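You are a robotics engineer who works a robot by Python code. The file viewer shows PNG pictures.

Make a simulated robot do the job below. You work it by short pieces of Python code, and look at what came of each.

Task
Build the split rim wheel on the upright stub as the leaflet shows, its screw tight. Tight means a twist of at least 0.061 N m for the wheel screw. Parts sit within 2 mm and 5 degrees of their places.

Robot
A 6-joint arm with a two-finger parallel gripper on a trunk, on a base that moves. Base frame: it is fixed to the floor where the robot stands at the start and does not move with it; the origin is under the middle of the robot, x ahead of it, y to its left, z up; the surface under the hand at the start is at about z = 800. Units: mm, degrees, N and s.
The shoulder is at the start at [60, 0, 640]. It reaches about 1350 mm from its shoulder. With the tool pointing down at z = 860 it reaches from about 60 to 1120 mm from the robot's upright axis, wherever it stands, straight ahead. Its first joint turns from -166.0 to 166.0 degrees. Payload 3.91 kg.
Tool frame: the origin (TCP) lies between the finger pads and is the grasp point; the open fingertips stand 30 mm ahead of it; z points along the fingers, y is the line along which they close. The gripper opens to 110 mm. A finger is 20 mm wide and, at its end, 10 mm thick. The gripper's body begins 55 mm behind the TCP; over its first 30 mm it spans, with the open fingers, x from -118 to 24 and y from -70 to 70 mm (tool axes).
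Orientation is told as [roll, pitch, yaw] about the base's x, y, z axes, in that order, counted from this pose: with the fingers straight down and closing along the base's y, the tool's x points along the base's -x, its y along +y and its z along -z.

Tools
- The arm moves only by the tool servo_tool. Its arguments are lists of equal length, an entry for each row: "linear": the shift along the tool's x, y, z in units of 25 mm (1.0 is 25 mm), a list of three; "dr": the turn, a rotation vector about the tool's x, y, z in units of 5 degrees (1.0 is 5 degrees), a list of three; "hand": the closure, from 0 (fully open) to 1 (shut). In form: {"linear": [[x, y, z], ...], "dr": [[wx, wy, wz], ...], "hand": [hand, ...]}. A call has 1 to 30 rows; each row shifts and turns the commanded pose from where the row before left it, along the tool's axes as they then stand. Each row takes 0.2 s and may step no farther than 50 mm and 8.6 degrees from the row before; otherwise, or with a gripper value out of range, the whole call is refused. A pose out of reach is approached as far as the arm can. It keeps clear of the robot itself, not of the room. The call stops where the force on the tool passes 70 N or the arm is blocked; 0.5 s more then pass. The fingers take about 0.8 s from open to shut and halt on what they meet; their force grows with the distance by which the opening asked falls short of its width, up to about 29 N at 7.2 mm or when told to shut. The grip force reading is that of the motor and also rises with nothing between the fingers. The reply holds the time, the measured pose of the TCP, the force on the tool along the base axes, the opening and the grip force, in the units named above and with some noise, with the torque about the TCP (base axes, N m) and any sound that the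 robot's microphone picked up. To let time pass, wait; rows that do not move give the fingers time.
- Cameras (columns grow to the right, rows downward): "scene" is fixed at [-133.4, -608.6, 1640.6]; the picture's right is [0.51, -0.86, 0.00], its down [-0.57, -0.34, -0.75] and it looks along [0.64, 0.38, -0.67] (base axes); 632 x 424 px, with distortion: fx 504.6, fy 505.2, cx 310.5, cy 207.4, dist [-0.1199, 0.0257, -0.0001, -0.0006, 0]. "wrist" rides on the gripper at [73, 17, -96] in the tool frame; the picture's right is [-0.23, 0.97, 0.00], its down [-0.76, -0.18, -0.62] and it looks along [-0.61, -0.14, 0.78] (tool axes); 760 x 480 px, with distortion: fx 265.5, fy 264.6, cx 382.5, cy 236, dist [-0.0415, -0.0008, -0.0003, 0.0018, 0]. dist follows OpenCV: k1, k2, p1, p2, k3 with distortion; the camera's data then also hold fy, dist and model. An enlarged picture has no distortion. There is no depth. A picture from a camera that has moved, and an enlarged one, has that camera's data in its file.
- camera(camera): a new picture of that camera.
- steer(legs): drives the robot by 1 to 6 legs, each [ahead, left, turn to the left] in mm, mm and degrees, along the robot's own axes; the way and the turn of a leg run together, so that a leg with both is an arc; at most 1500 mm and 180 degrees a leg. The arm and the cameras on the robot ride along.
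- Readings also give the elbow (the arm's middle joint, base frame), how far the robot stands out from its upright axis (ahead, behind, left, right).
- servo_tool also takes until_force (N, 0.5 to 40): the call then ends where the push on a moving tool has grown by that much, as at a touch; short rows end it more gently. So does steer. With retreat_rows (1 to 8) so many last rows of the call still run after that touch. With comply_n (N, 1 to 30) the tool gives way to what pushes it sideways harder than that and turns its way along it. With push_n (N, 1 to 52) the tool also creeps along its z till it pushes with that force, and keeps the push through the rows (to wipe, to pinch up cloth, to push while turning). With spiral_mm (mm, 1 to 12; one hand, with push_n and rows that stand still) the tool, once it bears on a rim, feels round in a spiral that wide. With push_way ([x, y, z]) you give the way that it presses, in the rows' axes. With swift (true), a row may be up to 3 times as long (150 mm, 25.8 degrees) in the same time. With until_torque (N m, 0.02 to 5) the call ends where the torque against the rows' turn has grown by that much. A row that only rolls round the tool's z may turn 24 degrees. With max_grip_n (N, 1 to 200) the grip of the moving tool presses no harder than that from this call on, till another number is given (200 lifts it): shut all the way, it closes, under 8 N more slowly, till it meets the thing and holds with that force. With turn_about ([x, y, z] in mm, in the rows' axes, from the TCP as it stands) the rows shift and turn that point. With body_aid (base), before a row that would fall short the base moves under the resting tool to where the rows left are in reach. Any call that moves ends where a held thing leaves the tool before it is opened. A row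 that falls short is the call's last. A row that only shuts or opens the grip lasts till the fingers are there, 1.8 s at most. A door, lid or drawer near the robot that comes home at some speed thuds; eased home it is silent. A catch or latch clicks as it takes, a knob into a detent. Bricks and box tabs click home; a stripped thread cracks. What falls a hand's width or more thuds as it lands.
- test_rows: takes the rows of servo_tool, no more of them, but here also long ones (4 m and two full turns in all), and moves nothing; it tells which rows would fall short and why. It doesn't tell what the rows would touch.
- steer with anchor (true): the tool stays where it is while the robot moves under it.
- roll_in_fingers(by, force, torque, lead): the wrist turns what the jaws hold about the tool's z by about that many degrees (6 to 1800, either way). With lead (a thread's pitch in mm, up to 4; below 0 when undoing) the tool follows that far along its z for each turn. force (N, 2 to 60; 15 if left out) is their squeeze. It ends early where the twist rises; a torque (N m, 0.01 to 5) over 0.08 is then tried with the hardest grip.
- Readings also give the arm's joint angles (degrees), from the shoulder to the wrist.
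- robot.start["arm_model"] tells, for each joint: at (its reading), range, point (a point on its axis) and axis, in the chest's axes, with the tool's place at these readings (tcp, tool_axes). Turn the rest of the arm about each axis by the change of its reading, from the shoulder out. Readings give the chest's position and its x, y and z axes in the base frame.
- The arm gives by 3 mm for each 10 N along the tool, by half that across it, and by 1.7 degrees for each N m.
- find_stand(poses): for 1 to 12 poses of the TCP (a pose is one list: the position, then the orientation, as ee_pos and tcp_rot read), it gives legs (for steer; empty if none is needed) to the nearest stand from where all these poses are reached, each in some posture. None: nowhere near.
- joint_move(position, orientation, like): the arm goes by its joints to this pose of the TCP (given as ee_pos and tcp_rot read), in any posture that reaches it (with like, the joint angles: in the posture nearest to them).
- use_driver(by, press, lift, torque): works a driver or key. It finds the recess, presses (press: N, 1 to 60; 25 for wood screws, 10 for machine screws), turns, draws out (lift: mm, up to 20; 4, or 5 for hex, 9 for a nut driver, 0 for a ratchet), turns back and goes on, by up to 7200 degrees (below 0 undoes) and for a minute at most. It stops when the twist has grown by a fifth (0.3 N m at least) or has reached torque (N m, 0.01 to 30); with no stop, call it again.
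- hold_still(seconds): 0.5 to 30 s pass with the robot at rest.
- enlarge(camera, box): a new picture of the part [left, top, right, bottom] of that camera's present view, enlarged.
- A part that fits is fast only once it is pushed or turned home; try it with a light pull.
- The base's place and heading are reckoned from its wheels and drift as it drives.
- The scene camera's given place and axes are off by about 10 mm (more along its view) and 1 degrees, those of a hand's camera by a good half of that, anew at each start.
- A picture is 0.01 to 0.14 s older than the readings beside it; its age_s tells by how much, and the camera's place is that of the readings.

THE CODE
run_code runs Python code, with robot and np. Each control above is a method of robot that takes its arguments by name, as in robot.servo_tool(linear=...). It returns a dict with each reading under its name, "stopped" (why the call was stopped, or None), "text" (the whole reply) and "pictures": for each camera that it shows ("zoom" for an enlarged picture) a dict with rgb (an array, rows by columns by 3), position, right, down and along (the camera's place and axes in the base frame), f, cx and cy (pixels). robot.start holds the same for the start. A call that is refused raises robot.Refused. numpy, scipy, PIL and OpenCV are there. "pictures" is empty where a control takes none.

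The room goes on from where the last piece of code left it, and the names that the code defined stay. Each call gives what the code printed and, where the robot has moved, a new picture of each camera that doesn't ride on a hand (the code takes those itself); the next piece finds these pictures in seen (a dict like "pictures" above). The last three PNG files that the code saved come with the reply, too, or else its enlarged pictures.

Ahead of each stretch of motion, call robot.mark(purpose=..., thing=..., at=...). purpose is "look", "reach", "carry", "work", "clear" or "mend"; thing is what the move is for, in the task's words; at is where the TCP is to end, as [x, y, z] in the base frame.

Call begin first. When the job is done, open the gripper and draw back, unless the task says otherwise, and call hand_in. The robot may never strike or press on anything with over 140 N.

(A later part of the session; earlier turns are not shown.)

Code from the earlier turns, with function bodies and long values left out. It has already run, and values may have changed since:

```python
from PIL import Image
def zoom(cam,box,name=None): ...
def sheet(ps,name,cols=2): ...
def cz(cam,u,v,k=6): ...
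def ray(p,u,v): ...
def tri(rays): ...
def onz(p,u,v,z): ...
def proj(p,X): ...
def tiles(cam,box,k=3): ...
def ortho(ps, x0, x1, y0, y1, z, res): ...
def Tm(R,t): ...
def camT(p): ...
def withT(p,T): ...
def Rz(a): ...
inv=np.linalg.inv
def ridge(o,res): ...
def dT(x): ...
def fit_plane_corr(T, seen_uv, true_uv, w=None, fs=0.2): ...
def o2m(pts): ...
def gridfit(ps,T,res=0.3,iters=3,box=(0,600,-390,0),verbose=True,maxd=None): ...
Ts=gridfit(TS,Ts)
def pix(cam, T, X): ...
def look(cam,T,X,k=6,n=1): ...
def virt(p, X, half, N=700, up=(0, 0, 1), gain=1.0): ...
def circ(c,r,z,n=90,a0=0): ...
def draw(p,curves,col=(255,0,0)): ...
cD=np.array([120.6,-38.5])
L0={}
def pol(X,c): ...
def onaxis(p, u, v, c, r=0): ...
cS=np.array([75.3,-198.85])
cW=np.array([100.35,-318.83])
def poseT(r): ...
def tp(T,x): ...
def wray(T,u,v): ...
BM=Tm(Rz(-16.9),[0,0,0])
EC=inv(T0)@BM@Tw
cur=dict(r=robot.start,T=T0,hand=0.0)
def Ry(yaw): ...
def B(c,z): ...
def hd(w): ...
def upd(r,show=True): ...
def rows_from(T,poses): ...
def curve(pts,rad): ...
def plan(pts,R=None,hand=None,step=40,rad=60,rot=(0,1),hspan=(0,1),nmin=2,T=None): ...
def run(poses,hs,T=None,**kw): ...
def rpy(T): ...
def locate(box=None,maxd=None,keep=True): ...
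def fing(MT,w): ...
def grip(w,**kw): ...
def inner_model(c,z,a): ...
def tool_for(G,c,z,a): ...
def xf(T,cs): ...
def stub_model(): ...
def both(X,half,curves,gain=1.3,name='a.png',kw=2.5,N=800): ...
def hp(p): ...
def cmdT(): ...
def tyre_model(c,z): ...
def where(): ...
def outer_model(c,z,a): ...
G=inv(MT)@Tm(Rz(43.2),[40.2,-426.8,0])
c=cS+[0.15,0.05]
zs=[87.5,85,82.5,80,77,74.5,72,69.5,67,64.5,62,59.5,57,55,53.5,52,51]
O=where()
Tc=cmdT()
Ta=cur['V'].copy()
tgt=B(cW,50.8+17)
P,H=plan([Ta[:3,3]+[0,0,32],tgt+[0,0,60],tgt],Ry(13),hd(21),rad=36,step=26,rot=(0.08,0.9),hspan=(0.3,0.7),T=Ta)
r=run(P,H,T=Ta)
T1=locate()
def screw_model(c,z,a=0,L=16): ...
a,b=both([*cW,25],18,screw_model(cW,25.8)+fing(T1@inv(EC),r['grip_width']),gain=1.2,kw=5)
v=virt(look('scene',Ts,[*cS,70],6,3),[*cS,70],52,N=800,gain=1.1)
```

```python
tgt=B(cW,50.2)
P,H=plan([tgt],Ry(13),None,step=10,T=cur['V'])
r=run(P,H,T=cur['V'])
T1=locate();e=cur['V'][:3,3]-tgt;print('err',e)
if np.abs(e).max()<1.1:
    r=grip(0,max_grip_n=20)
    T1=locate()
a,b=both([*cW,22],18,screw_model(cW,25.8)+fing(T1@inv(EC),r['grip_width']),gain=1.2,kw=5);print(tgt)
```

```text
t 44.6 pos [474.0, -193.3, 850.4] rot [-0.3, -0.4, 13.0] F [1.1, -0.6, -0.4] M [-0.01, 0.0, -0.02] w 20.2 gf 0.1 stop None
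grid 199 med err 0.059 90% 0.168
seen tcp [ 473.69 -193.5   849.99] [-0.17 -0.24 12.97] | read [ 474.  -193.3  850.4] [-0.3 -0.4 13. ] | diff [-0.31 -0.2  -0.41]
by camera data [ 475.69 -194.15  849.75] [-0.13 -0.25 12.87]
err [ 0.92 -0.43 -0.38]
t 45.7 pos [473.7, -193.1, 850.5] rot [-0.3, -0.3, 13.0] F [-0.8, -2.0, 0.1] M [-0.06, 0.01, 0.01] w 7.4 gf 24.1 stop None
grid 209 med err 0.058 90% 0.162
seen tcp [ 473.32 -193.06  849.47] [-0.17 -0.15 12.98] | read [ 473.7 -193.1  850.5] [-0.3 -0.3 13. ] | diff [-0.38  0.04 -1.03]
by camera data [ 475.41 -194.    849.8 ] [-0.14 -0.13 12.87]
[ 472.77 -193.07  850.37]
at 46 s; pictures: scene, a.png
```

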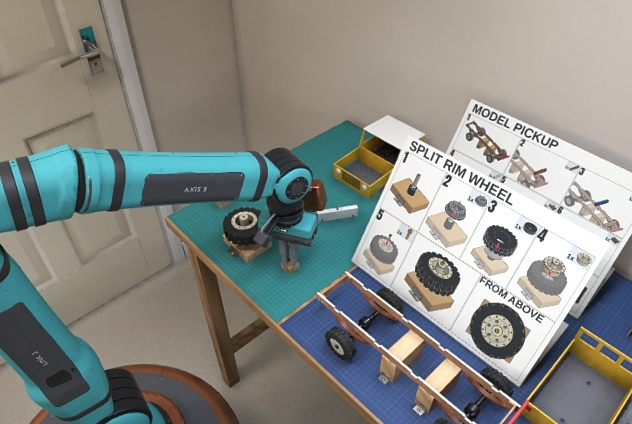

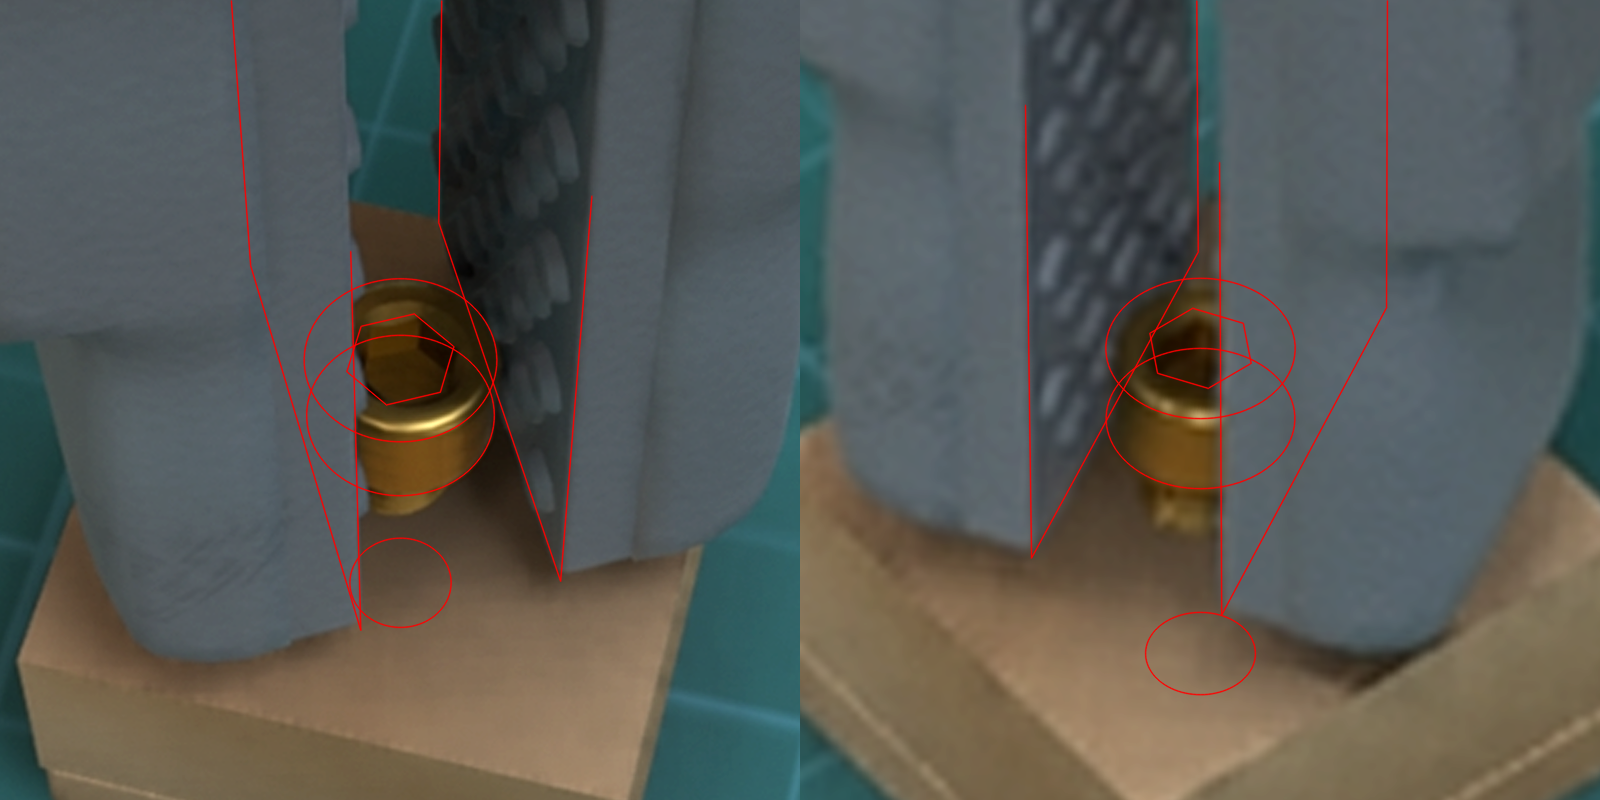

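```python
MT=T1@inv(EC)
G=inv(MT)@Tm(Rz(0),[*cW,25.8]);print(G[:3,3])
Tt=tool_for(G,cS,85.7+25+4.5,0)
robot.mark(purpose='carry',thing='wheel screw into the hub',at=tool_for(G,cS,100,0)[:3,3].tolist())
Tv=cur['V'];p0=Tv[:3,3];tgt=Tt[:3,3]
pre=[Tm(Tv[:3,:3],p0+[0,0,z]) for z in (2,6,13)]
P,H=plan([p0+[0,0,108],tgt+[0,0,18],tgt],Tt[:3,:3],rad=55,step=28,T=pre[-1])
P=pre+P[1:];H=[1.0]*len(P)
print(len(P),tgt,rpy(Tt));print(np.array([(inv(BM)@p@G)[:3,3] for p in P]))
r=run(P,H,T=Tv)
T1=locate();O=where()
a,b=both([*cS,100],22,xf(O,screw_model([0,0],0))+[circ(cS,2.9,85.7)],gain=1.2,kw=4)
sheet([a,b],'b.png')
```

```text
[ 0.6   0.19 23.5 ]
12 [484.23 -70.98 938.87] [-0.17 -0.15 12.98]
[[ 100.35 -318.83   27.8 ]
 [ 100.35 -318.83   31.8 ]
 [ 100.35 -318.83   38.8 ]
 [ 100.35 -318.83   60.36]
 [ 100.27 -318.44   87.3 ]
 [  98.69 -310.87  112.84]
 [  94.47 -290.69  129.4 ]
 [  89.06 -264.77  133.53]
 [  83.56 -238.39  133.06]
 [  78.12 -212.34  129.21]
 [  75.45 -199.57  120.49]
 [  75.3  -198.85  115.2 ]]
t 48.5 pos [485.6, -69.9, 938.6] rot [-0.3, -0.3, 13.0] F [-0.4, -0.1, 0.2] M [0.0, 0.01, 0.04] w 7.3 gf 23.7 stop None
grid 656 med err 0.048 90% 0.15
seen tcp [486.03 -70.44 939.5 ] [-0.25  0.   12.98] | read [485.6 -69.9 938.6] [-0.3 -0.3 13. ] | diff [ 0.43 -0.54  0.9 ]
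by camera data [486.02 -70.12 939.37] [-0.04  0.02 13.  ]
held [  76.82 -197.87  115.83] [-0.14  0.1  -0.01] off stub [1.52 0.98]
at 49 s; pictures: scene, a.png, b.png
```

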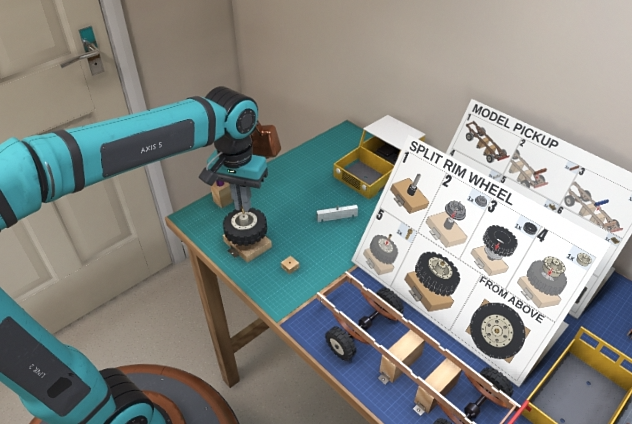

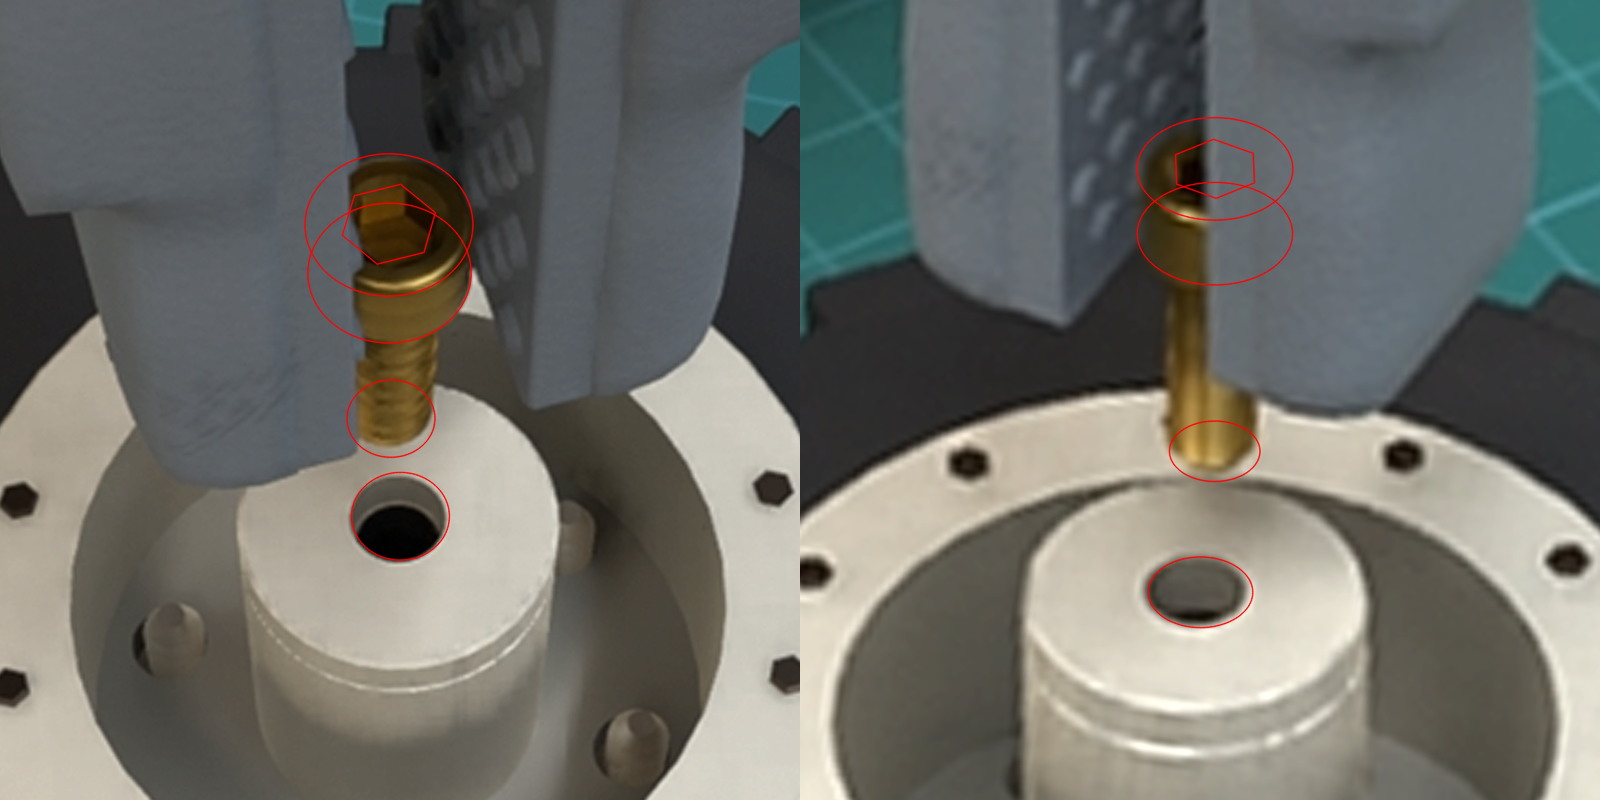

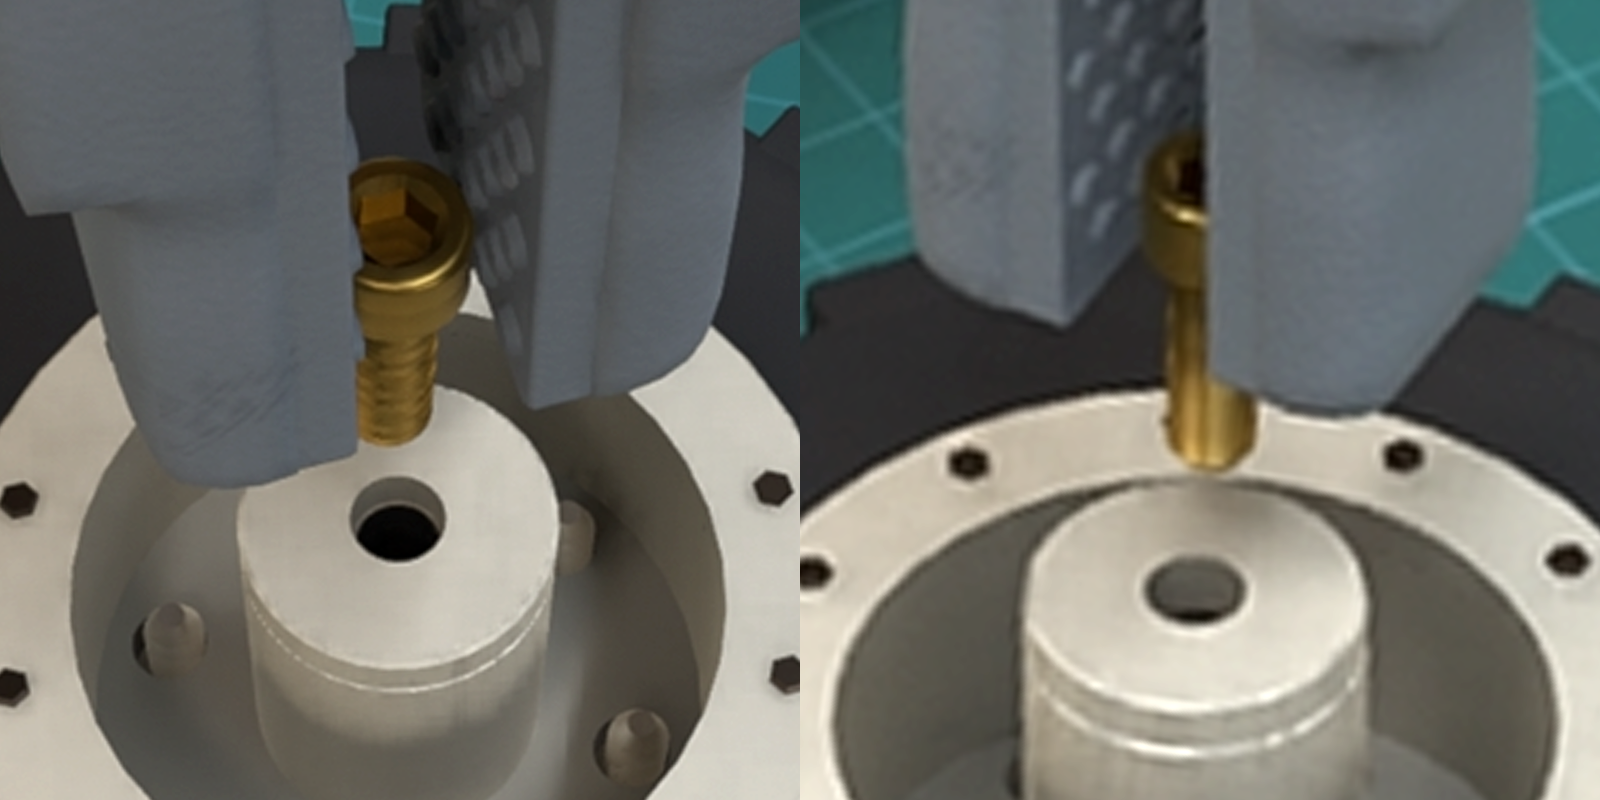

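```python
c=cS+[-0.05,-0.05]
P=[tool_for(G,c,z,0) for z in (113.5,110.5,108.8)]
r=run(P,[1.0]*len(P),T=cur['V'])
T1=locate();O=where();print('tip',tp(O,[0,0,-21])-[*c,85.7])
a,b=both([*cS,95],22,xf(O,screw_model([0,0],0))+[circ(cS,2.9,85.7)],gain=1.2,kw=4)
```

```text
t 49.5 pos [483.5, -71.9, 931.1] rot [-0.1, -0.6, 13.0] F [0.0, 0.5, -0.3] M [-0.04, -0.04, 0.01] w 7.3 gf 23.7 stop None
grid 627 med err 0.048 90% 0.148
seen tcp [482.99 -71.6  932.3 ] [ 0.   -0.49 12.97] | read [483.5 -71.9 931.1] [-0.1 -0.6 13. ] | diff [-0.51  0.3   1.2 ]
by camera data [484.13 -73.07 933.2 ] [ 0.08 -0.57 13.03]
held [  74.37 -199.68  108.63] [ 0.32 -0.21 -0.01] off stub [-0.93 -0.83]
tip [-0.8  -0.66  1.93]
at 49 s; pictures: scene, a.png
```

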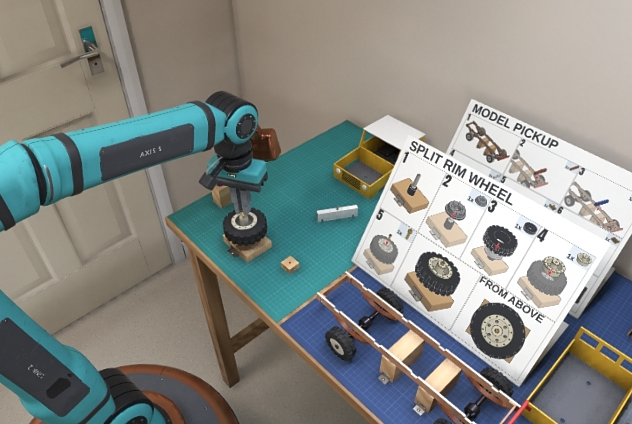

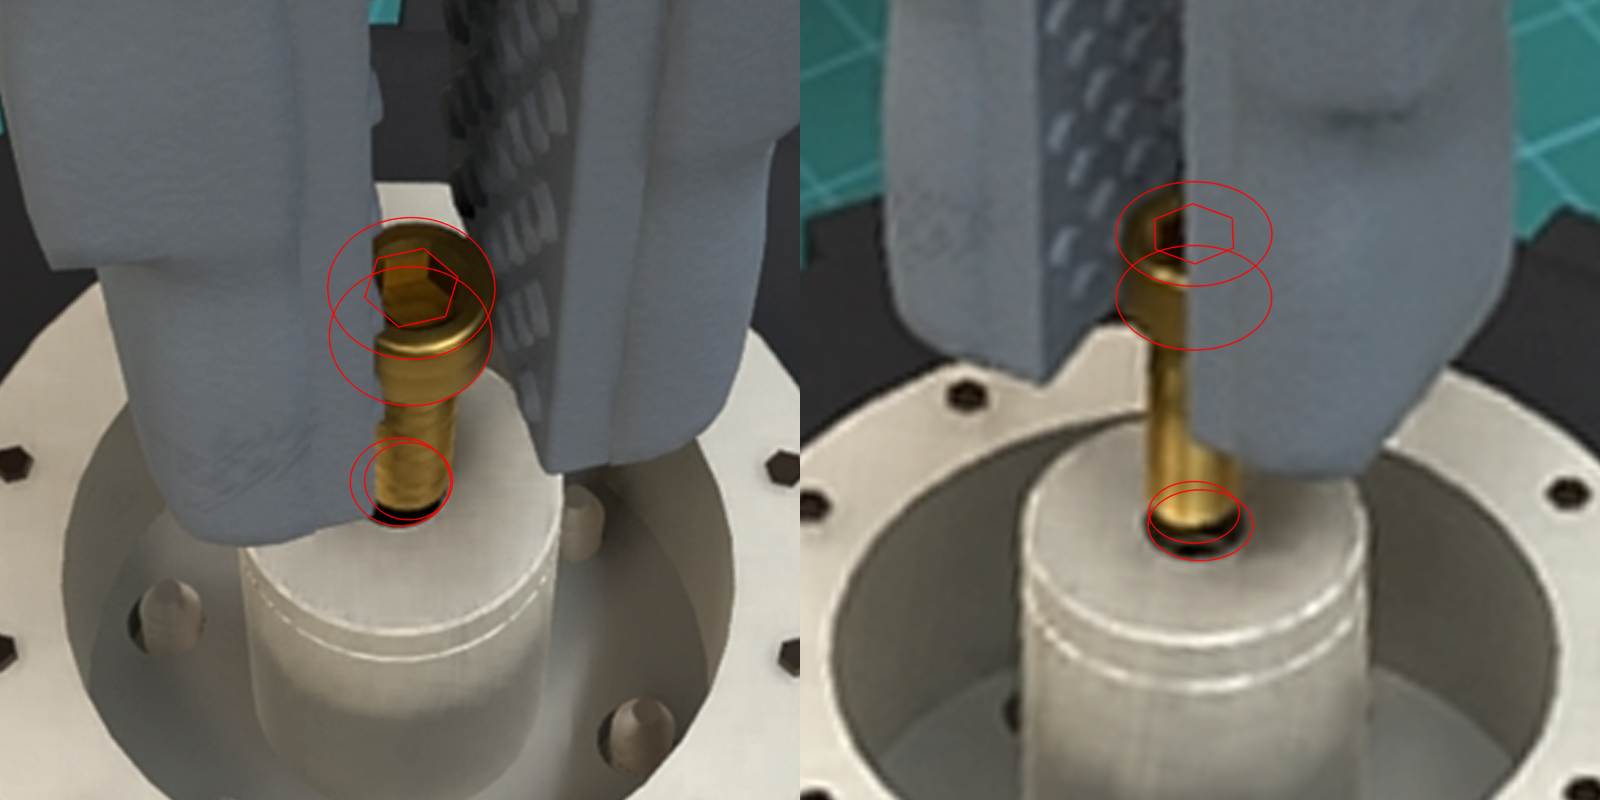

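```python
c2=c+[-0.12,-0.1]
zs=[108.2,107.3,106,104.5,103,101.5,100,98.5,97,95.5,94,92.8]
P=[tool_for(G,c2,z,0) for z in zs]
r=run(P,[1.0]*len(P),T=cur['V'],until_force=4);print(r['text'])
T1=locate();O=where();print('tip',tp(O,[0,0,-21])-[*c,85.7])
a,b=both([*cS,92],22,xf(O,screw_model([0,0],0))+[circ(cS,2.9,85.7)],gain=1.2,kw=4)
```

```text
t 52.6 pos [484.3, -71.1, 917.1] rot [-0.3, -0.2, 13.0] F [1.7, 0.3, 0.5] M [-0.02, -0.04, 0.0] w 7.3 gf 23.9 stop stopped in row 12: the force on the tool changed by as much as was asked; the commanded pose now lies on the row's line, as far along as the tool got
t: 52.6
ee_pos: [484.3, -71.1, 917.1]
tcp_rot: [-0.3, -0.2, 13.0]
contact_force: [1.7, 0.3, 0.5]
torque: [-0.02, -0.04, 0.0]
grip_width: 7.3
grasp_force: 23.9
joint angles: [9.3, -15.4, 0.0, 120.7, -0.2, 74.4, -22.3]
elbow: [-50.9, 17.6, 1223.7]
joints allow a turn about the tool's z of: [190.0, -150.0]
robot x, y, heading: [-2.0, 1.4, -0.2]
stands out: [614.0, 305.0, 305.0, 305.0]
chest position: [61.1, -0.3, 639.0]
chest axes: [[1.0, 0.0, -0.0019], [0.0, 1.0, 0.0002], [0.0019, -0.0002, 1.0]]
stopped in row 12: the force on the tool changed by as much as was asked; the commanded pose now lies on the row's line, as far along as the tool got
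grid 584 med err 0.05 90% 0.148
seen tcp [484.26 -70.65 918.02] [-0.16 -0.02 12.97] | read [484.3 -71.1 917.1] [-0.3 -0.2 13. ] | diff [-0.04  0.45  0.92]
by camera data [483.92 -70.16 917.75] [-0.11 -0.02 13.03]
held [  75.18 -198.55   94.34] [-0.05  0.12 -0.01] off stub [-0.12  0.3 ]
tip [ -0.12   0.33 -12.36]
at 53 s; pictures: scene, a.png
```

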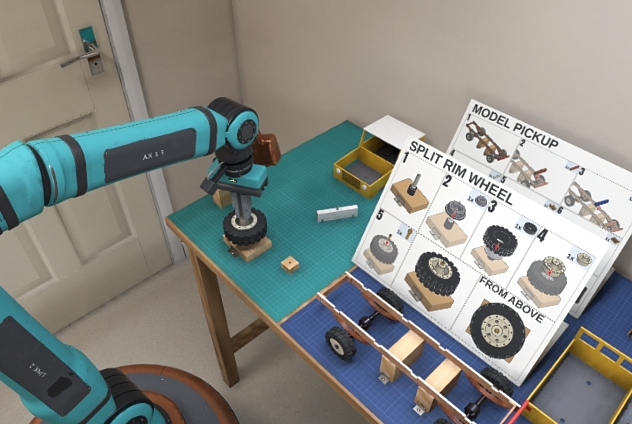

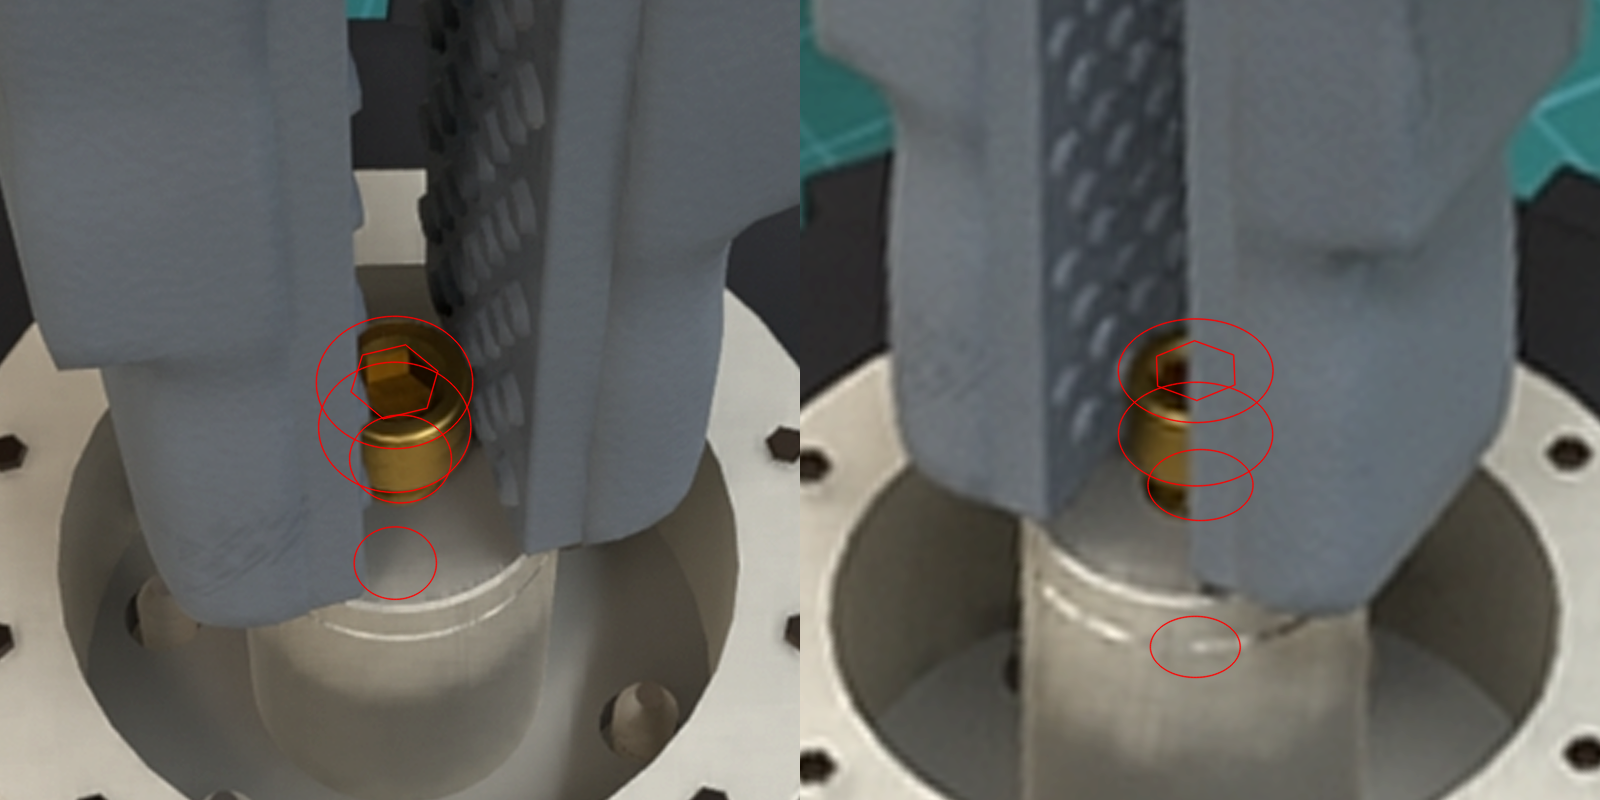

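```python
vd=[virt(L0['driver'][0],[*cD,95],42,N=800,gain=1.5),virt(L0['driver'][1],[*cD,100],25,N=800,gain=1.5,up=(1,0,0))]
sheet(vd,'a.png')
```

```text
at 53 s; pictures: a.png
```

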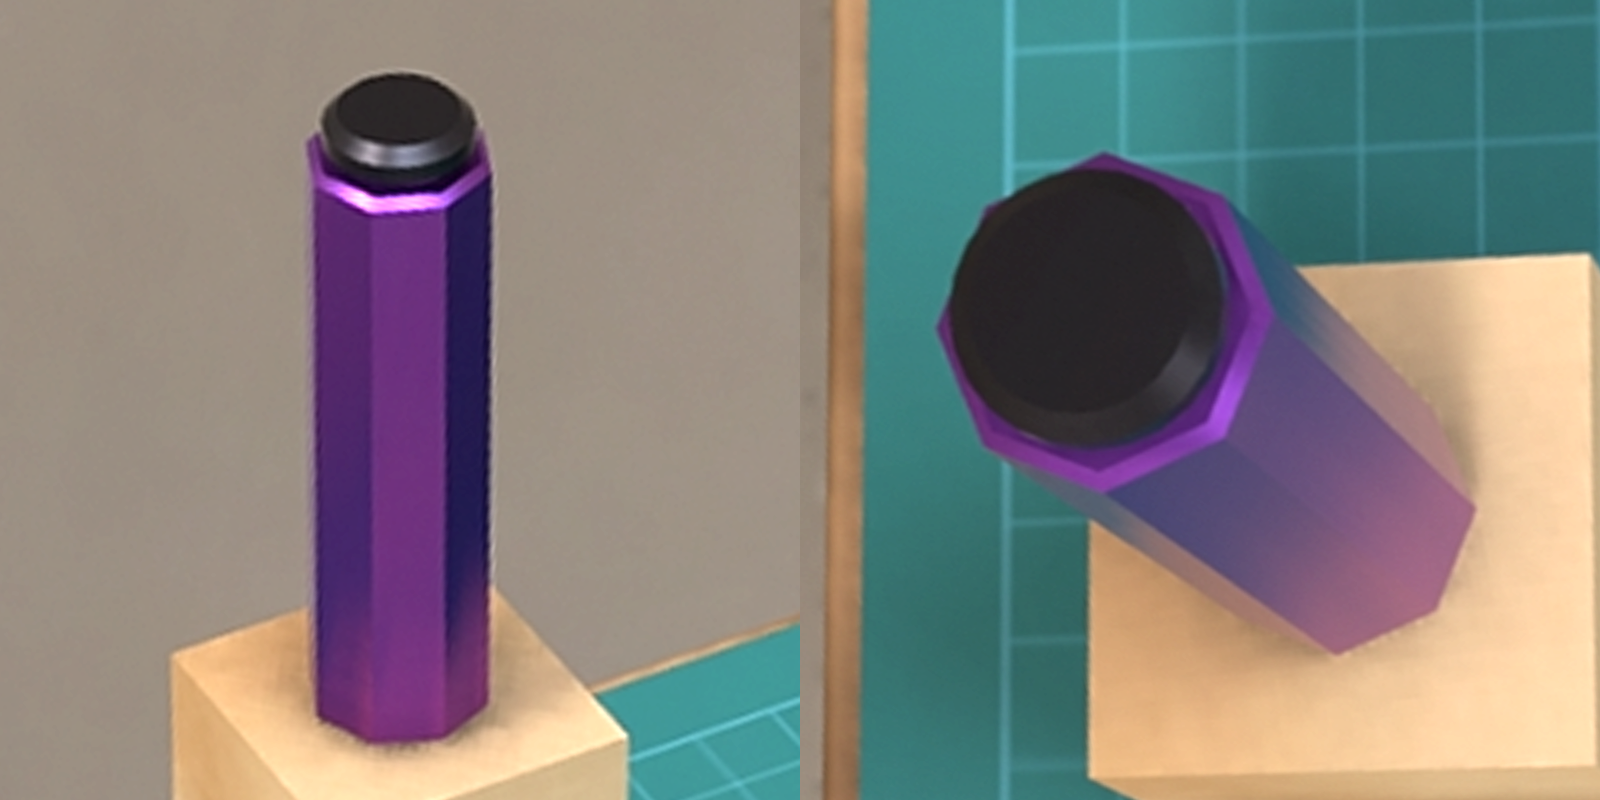

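```python
print('top',tri([ray(vd[0],399,108),ray(vd[1],1073-800,295)]))
print('corner',tri([ray(vd[0],372,213),ray(vd[1],1226-800,437)]),tri([ray(vd[0],446,208),ray(vd[1],1274-800,316)]))
print('low',tri([ray(vd[0],372,743),ray(vd[1],1437-800,609)]),tri([ray(vd[0],445,738),ray(vd[1],1476-800,508)]))
Q=np.array([onz(vd[1],u-800,v,126.5) for u,v in [(1105,152),(1224,196),(1274,316),(1226,437),(1105,492),(984,447),(936,327),(987,207)]])
print(Q.mean(0),[pol(q,Q.mean(0)[:2]) for q in Q])
print([pol(onz(vd[1],u-800,v,56.5),Q.mean(0)[:2]) for u,v in [(1476,508),(1437,609),(1338,654)]])
```

```text
top (array([120.67, -38.29, 132.55]), [np.float64(0.1), np.float64(0.1)])
corner (array([113.27, -45.89, 126.61]), [np.float64(0.0), np.float64(0.0)]) (array([120.29, -48.73, 126.58]), [np.float64(0.1), np.float64(0.1)])
low (array([113.26, -45.86,  56.87]), [np.float64(0.1), np.float64(0.1)]) (array([120.42, -48.71,  56.77]), [np.float64(0.0), np.float64(0.0)])
[120.38 -38.71 126.5 ] [(10.03, 0.0), (9.99, -45.0), (9.99, -90.7), (10.06, -134.6), (10.0, -179.7), (10.06, 134.9), (10.07, 89.4), (10.01, 44.9)]
[(9.95, -89.6), (9.97, -134.4), (9.93, -179.5)]
at 53 s; pictures: none, as the robot has not moved
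```

```python
cD=np.array([120.4,-38.7])
Ta=cur['V'].copy()
robot.mark(purpose='clear',thing='wheel screw',at=(Ta[:3,3]+[0,0,25]).tolist())
r=grip(20,max_grip_n=200)
tgt=B(cD,97+30)
robot.mark(purpose='reach',thing='hex driver',at=B(cD,97).tolist())
P,H=plan([Ta[:3,3]+[0,0,60],tgt+[0,0,66],tgt],Ry(5.6),hd(40),rad=36,step=30,rot=(0.15,0.7),hspan=(0.05,0.5),T=Ta)
print(np.array([np.r_[(inv(BM)@p)[:3,3],rpy(p)[2],110*(1-h)] for p,h in zip(P,H)]))
```

```text
t 53.1 pos [483.7, -69.7, 917.7] rot [-0.2, -0.1, 13.0] F [0.7, -0.1, 0.4] M [0.0, 0.03, -0.02] w 20.4 gf 0.1 stop None
[[  75.75 -198.35  122.76   12.97   20.  ]
 [  75.75 -198.35  137.5    12.97   21.07]
 [  76.75 -194.8   161.57   12.75   25.19]
 [  82.72 -173.44  179.38   11.26   30.12]
 [  90.59 -145.29  182.88    9.77   35.06]
 [  98.5  -117.02  185.57    8.28   40.  ]
 [ 106.4   -88.75  188.25    6.79   40.  ]
 [ 114.31  -60.47  189.4     5.6    40.  ]
 [ 119.92  -40.42  171.05    5.6    40.  ]
 [ 120.4   -38.7   146.65    5.6    40.  ]
 [ 120.4   -38.7   131.91    5.6    40.  ]
 [ 120.4   -38.7   127.      5.6    40.  ]]
at 53 s; pictures: scene
```

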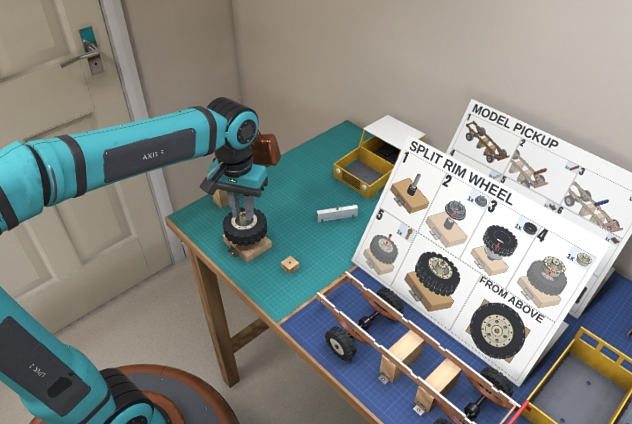

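```python
P,H=plan([Ta[:3,3]+[0,0,60],tgt+[0,0,68],tgt],Ry(5.6),hd(42),rad=32,step=27,rot=(0.15,0.7),hspan=(0.05,0.5),T=Ta)
r=run(P,H,T=Ta)
T1=locate()
def drv_model(c,z): return [circ(c,10,z+126.5,8),circ(c,10,z+56.6,8),circ(c,6.5,z+132.5)]
a,b=both([*cD,100],50,drv_model(cD,0)+fing(T1@inv(EC),r['grip_width']),gain=1.3,kw=2);print(tgt)
v=virt(look('scene',Ts,[*cS,88],6,4),[*cS,88],14,N=700,gain=1.2)
sheet([v,draw(v,screw_model(cS,94)+[circ(cS,9.5,85.7)])],'b.png')
```

```text
t 56.4 pos [573.3, 70.0, 927.5] rot [-0.3, -0.1, 5.8] F [0.0, 0.1, 0.4] M [0.04, -0.01, -0.01] w 42.5 gf 0.0 stop None
grid 612 med err 0.048 90% 0.148
seen tcp [573.1   68.92 927.87] [-0.17  0.09  5.84] | read [573.3  70.  927.5] [-0.3 -0.1  5.8] | diff [-0.2  -1.08  0.37]
by camera data [573.11  68.85 926.48] [-0.04  0.1   5.85]
[573.39  69.14 927.17]
at 56 s; pictures: scene, a.png, b.png
```

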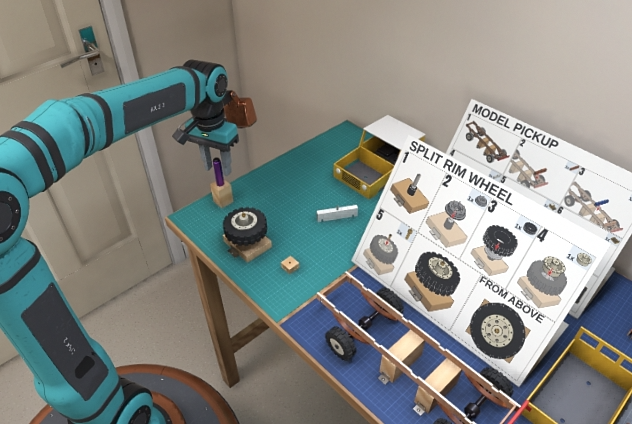

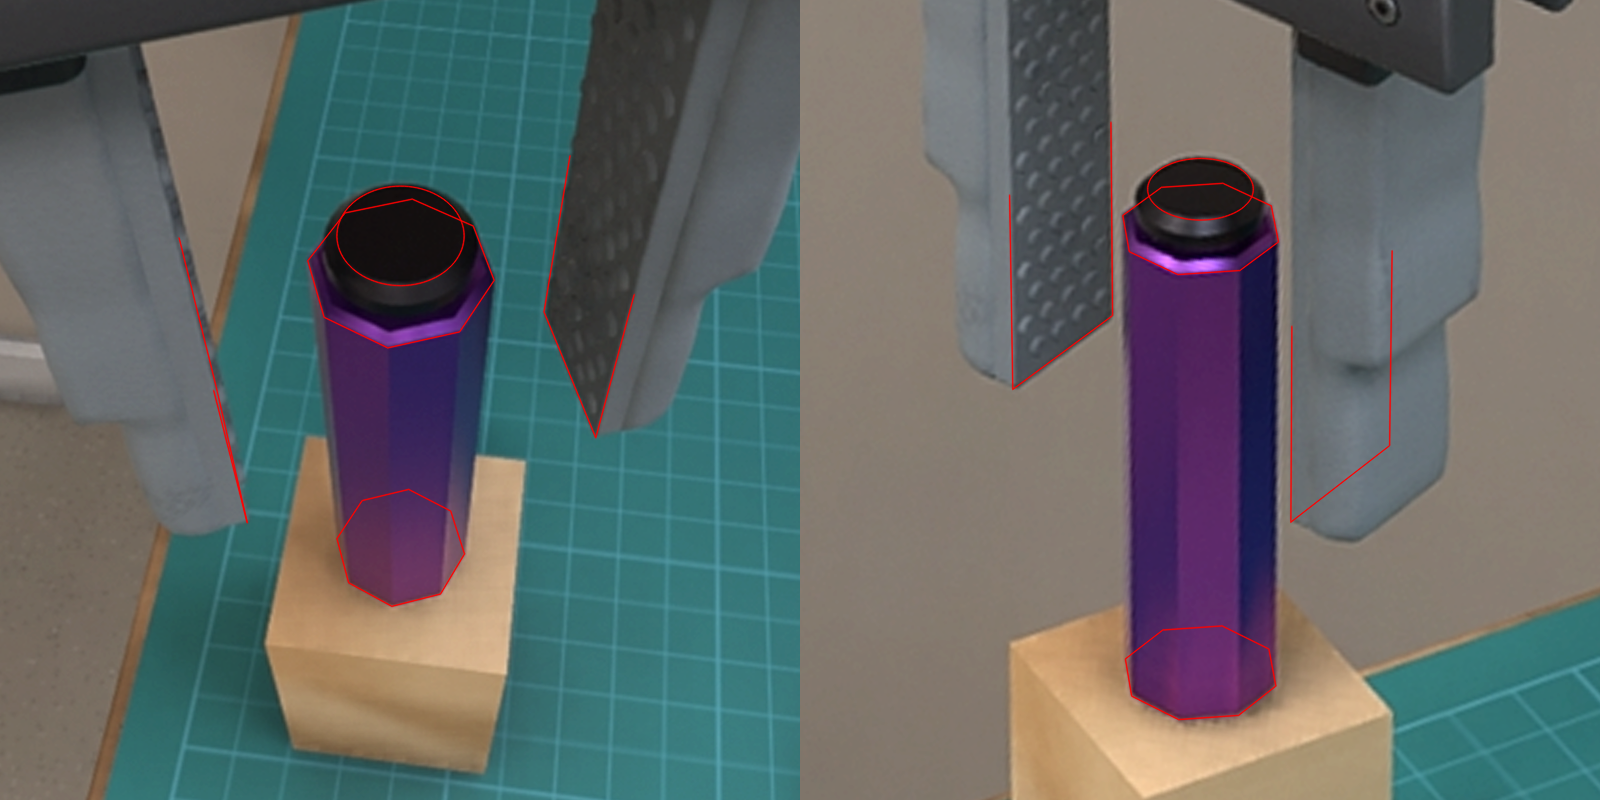

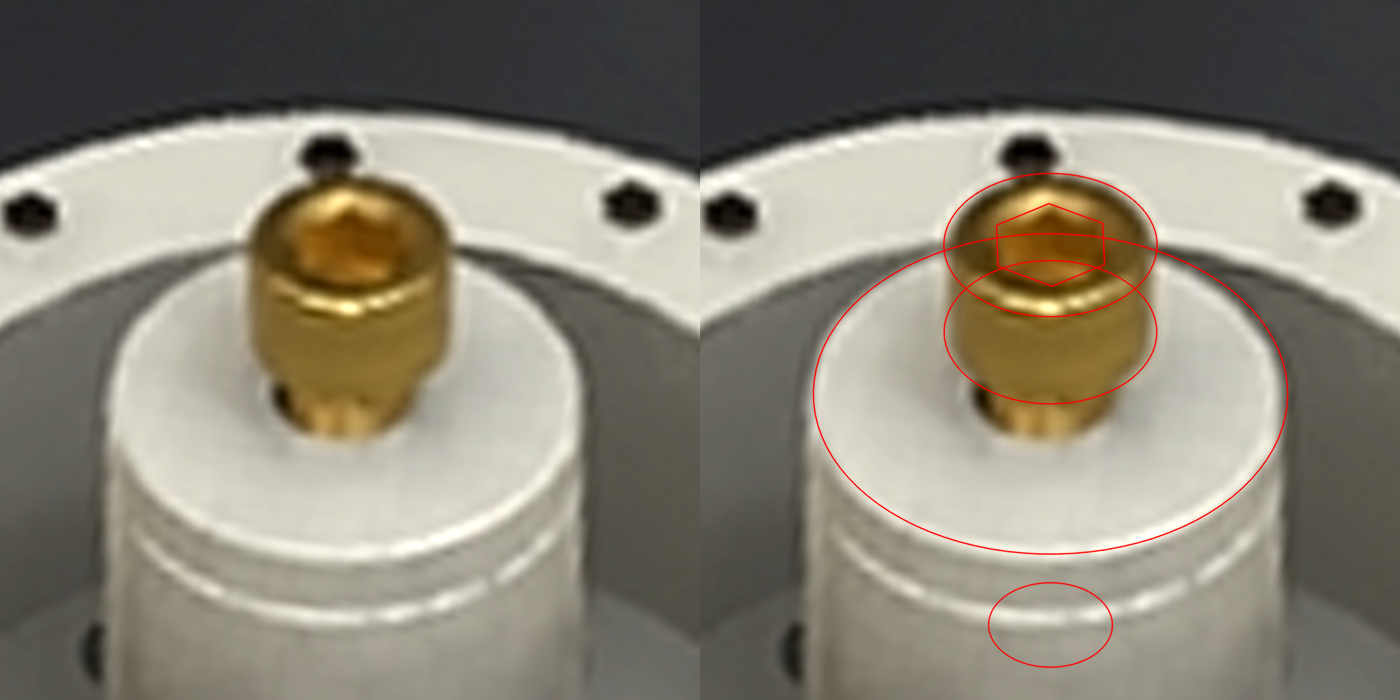

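```python
tgt=B(cD,100)
P,H=plan([tgt],Ry(5.6),hd(30),step=14,T=cur['V'])
r=run(P,H,T=cur['V'])
T1=locate();e=cur['V'][:3,3]-tgt;print('err',e)
if np.abs(e[:2]).max()<1.3:
    r=grip(0,max_grip_n=200)
    T1=locate()
a,b=both([*cD,90],50,drv_model(cD,0)+fing(T1@inv(EC),r['grip_width']),gain=1.3,kw=2);print(tgt)
```

```text
t 57.4 pos [573.5, 71.4, 899.5] rot [-0.1, -0.4, 5.5] F [0.0, 0.6, 0.1] M [-0.02, -0.03, -0.04] w 30.4 gf 0.0 stop None
grid 465 med err 0.047 90% 0.152
seen tcp [573.76  70.3  900.07] [ 0.02 -0.22  5.41] | read [573.5  71.4 899.5] [-0.1 -0.4  5.5] | diff [ 0.26 -1.1   0.57]
by camera data [574.16  70.26 900.47] [ 0.06 -0.24  5.38]
err [ 0.37  1.16 -0.1 ]
t 58.3 pos [573.5, 71.1, 899.6] rot [-0.1, -0.2, 5.4] F [0.6, -0.1, 1.5] M [0.0, -0.01, -0.02] w 17.8 gf 29.0 stop None
grid 479 med err 0.045 90% 0.146
seen tcp [573.77  70.15 900.14] [ 0.05 -0.18  5.41] | read [573.5  71.1 899.6] [-0.1 -0.2  5.4] | diff [ 0.27 -0.95  0.54]
by camera data [574.17  70.01 900.6 ] [ 0.1  -0.19  5.39]
[573.39  69.14 900.17]
at 58 s; pictures: scene, a.png
```

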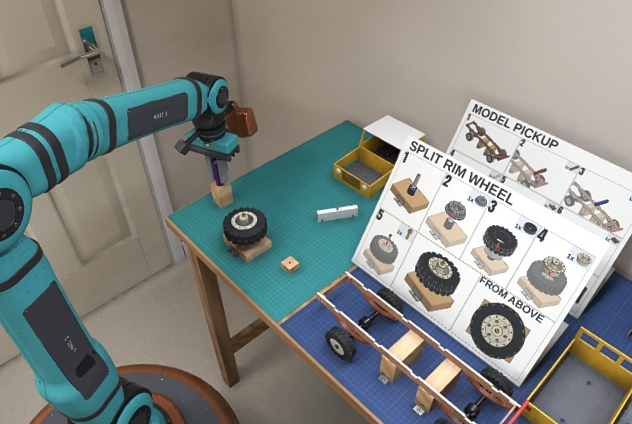

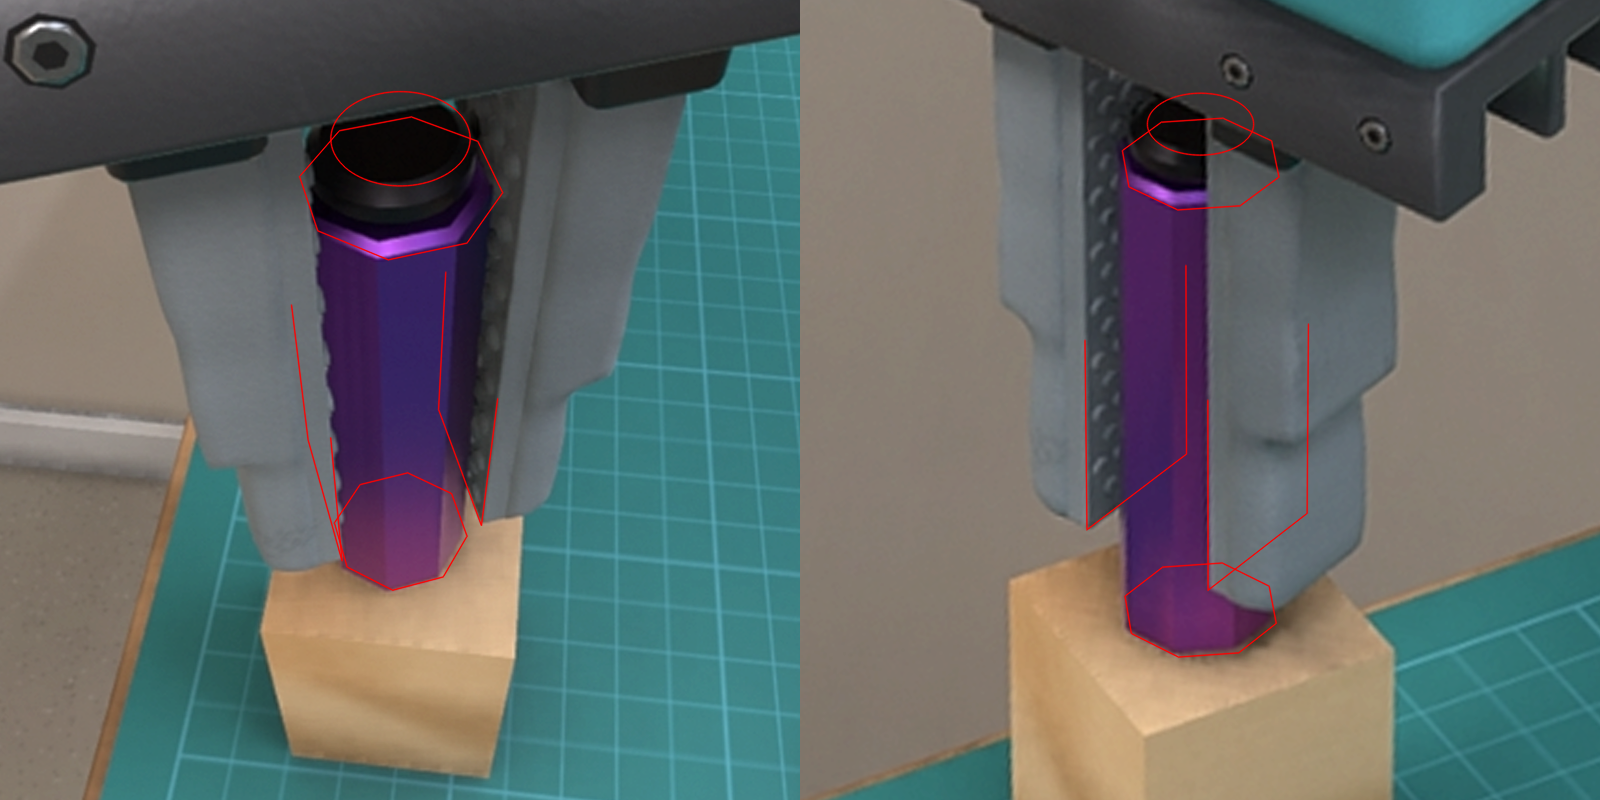

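```python
MT=T1@inv(EC);Tpick=cur['V'].copy()
G=inv(MT)@Tm(Rz(0),[120.15,-38.0,0]);print(G[:3,3])
Tt=Tm(Ry(5.6),B(cS,199))
robot.mark(purpose='carry',thing='hex driver to the wheel screw',at=Tt[:3,3].tolist())
Tv=cur['V'];p0=Tv[:3,3];tgt=Tt[:3,3]
P,H=plan([p0+[0,0,112],tgt+[0,0,14],tgt],Tt[:3,:3],rad=40,step=24,rot=(0.35,0.8),T=Tv)
print(len(P),tgt,rpy(Tt));print(np.array([(inv(BM)@p@G)[:3,3] for p in P]))
r=run(P,H,T=Tv)
T1=locate();O=where()
a,b=both([*cS,125],45,xf(O,drv_model([0,0],0)+[np.array([[0,0,0],[0,0,55.]])]),gain=1.2,kw=3)
va=virt(look('wrist',T1,[*cS,102],6,4),[*cS,102],14,N=800,gain=1.2);vb=virt(look('scene',Ts,[*cS,102],6,4),[*cS,102],14,N=800,gain=1.2)
sheet([va,vb],'b.png')
```

```text
[ 0.76 -0.32 99.97]
16 [483.68 -70.99 999.17] [0.  0.  5.6]
[[ 120.15  -38.      2.82]
 [ 120.15  -38.     11.28]
 [ 120.15  -38.     25.39]
 [ 120.15  -38.     45.14]
 [ 120.15  -38.     67.71]
 [ 119.43  -40.58   90.  ]
 [ 115.62  -54.07  107.04]
 [ 109.7   -75.05  112.19]
 [ 103.57  -96.81  112.37]
 [  97.43 -118.58  112.51]
 [  91.3  -140.35  112.65]
 [  85.18 -162.11  112.78]
 [  79.86 -181.08  111.7 ]
 [  76.21 -194.13  108.01]
 [  74.76 -199.3   101.84]
 [  74.72 -199.43   99.03]]
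t 61.9 pos [482.3, -71.7, 997.7] rot [-0.1, 0.2, 5.4] F [0.6, -0.1, -0.8] M [-0.01, 0.01, 0.0] w 17.8 gf 29.2 stop None
grid 707 med err 0.055 90% 0.156
seen tcp [481.89 -73.07 998.34] [0.07 0.25 5.42] | read [482.3 -71.7 997.7] [-0.1  0.2  5.4] | diff [-0.41 -1.37  0.64]
by camera data [482.13 -74.14 998.49] [0.07 0.14 5.34]
held [  73.17 -201.99   98.2 ] [-0.14  0.4   0.01] off stub [-2.13 -3.14]
at 62 s; pictures: scene, a.png, b.png
```

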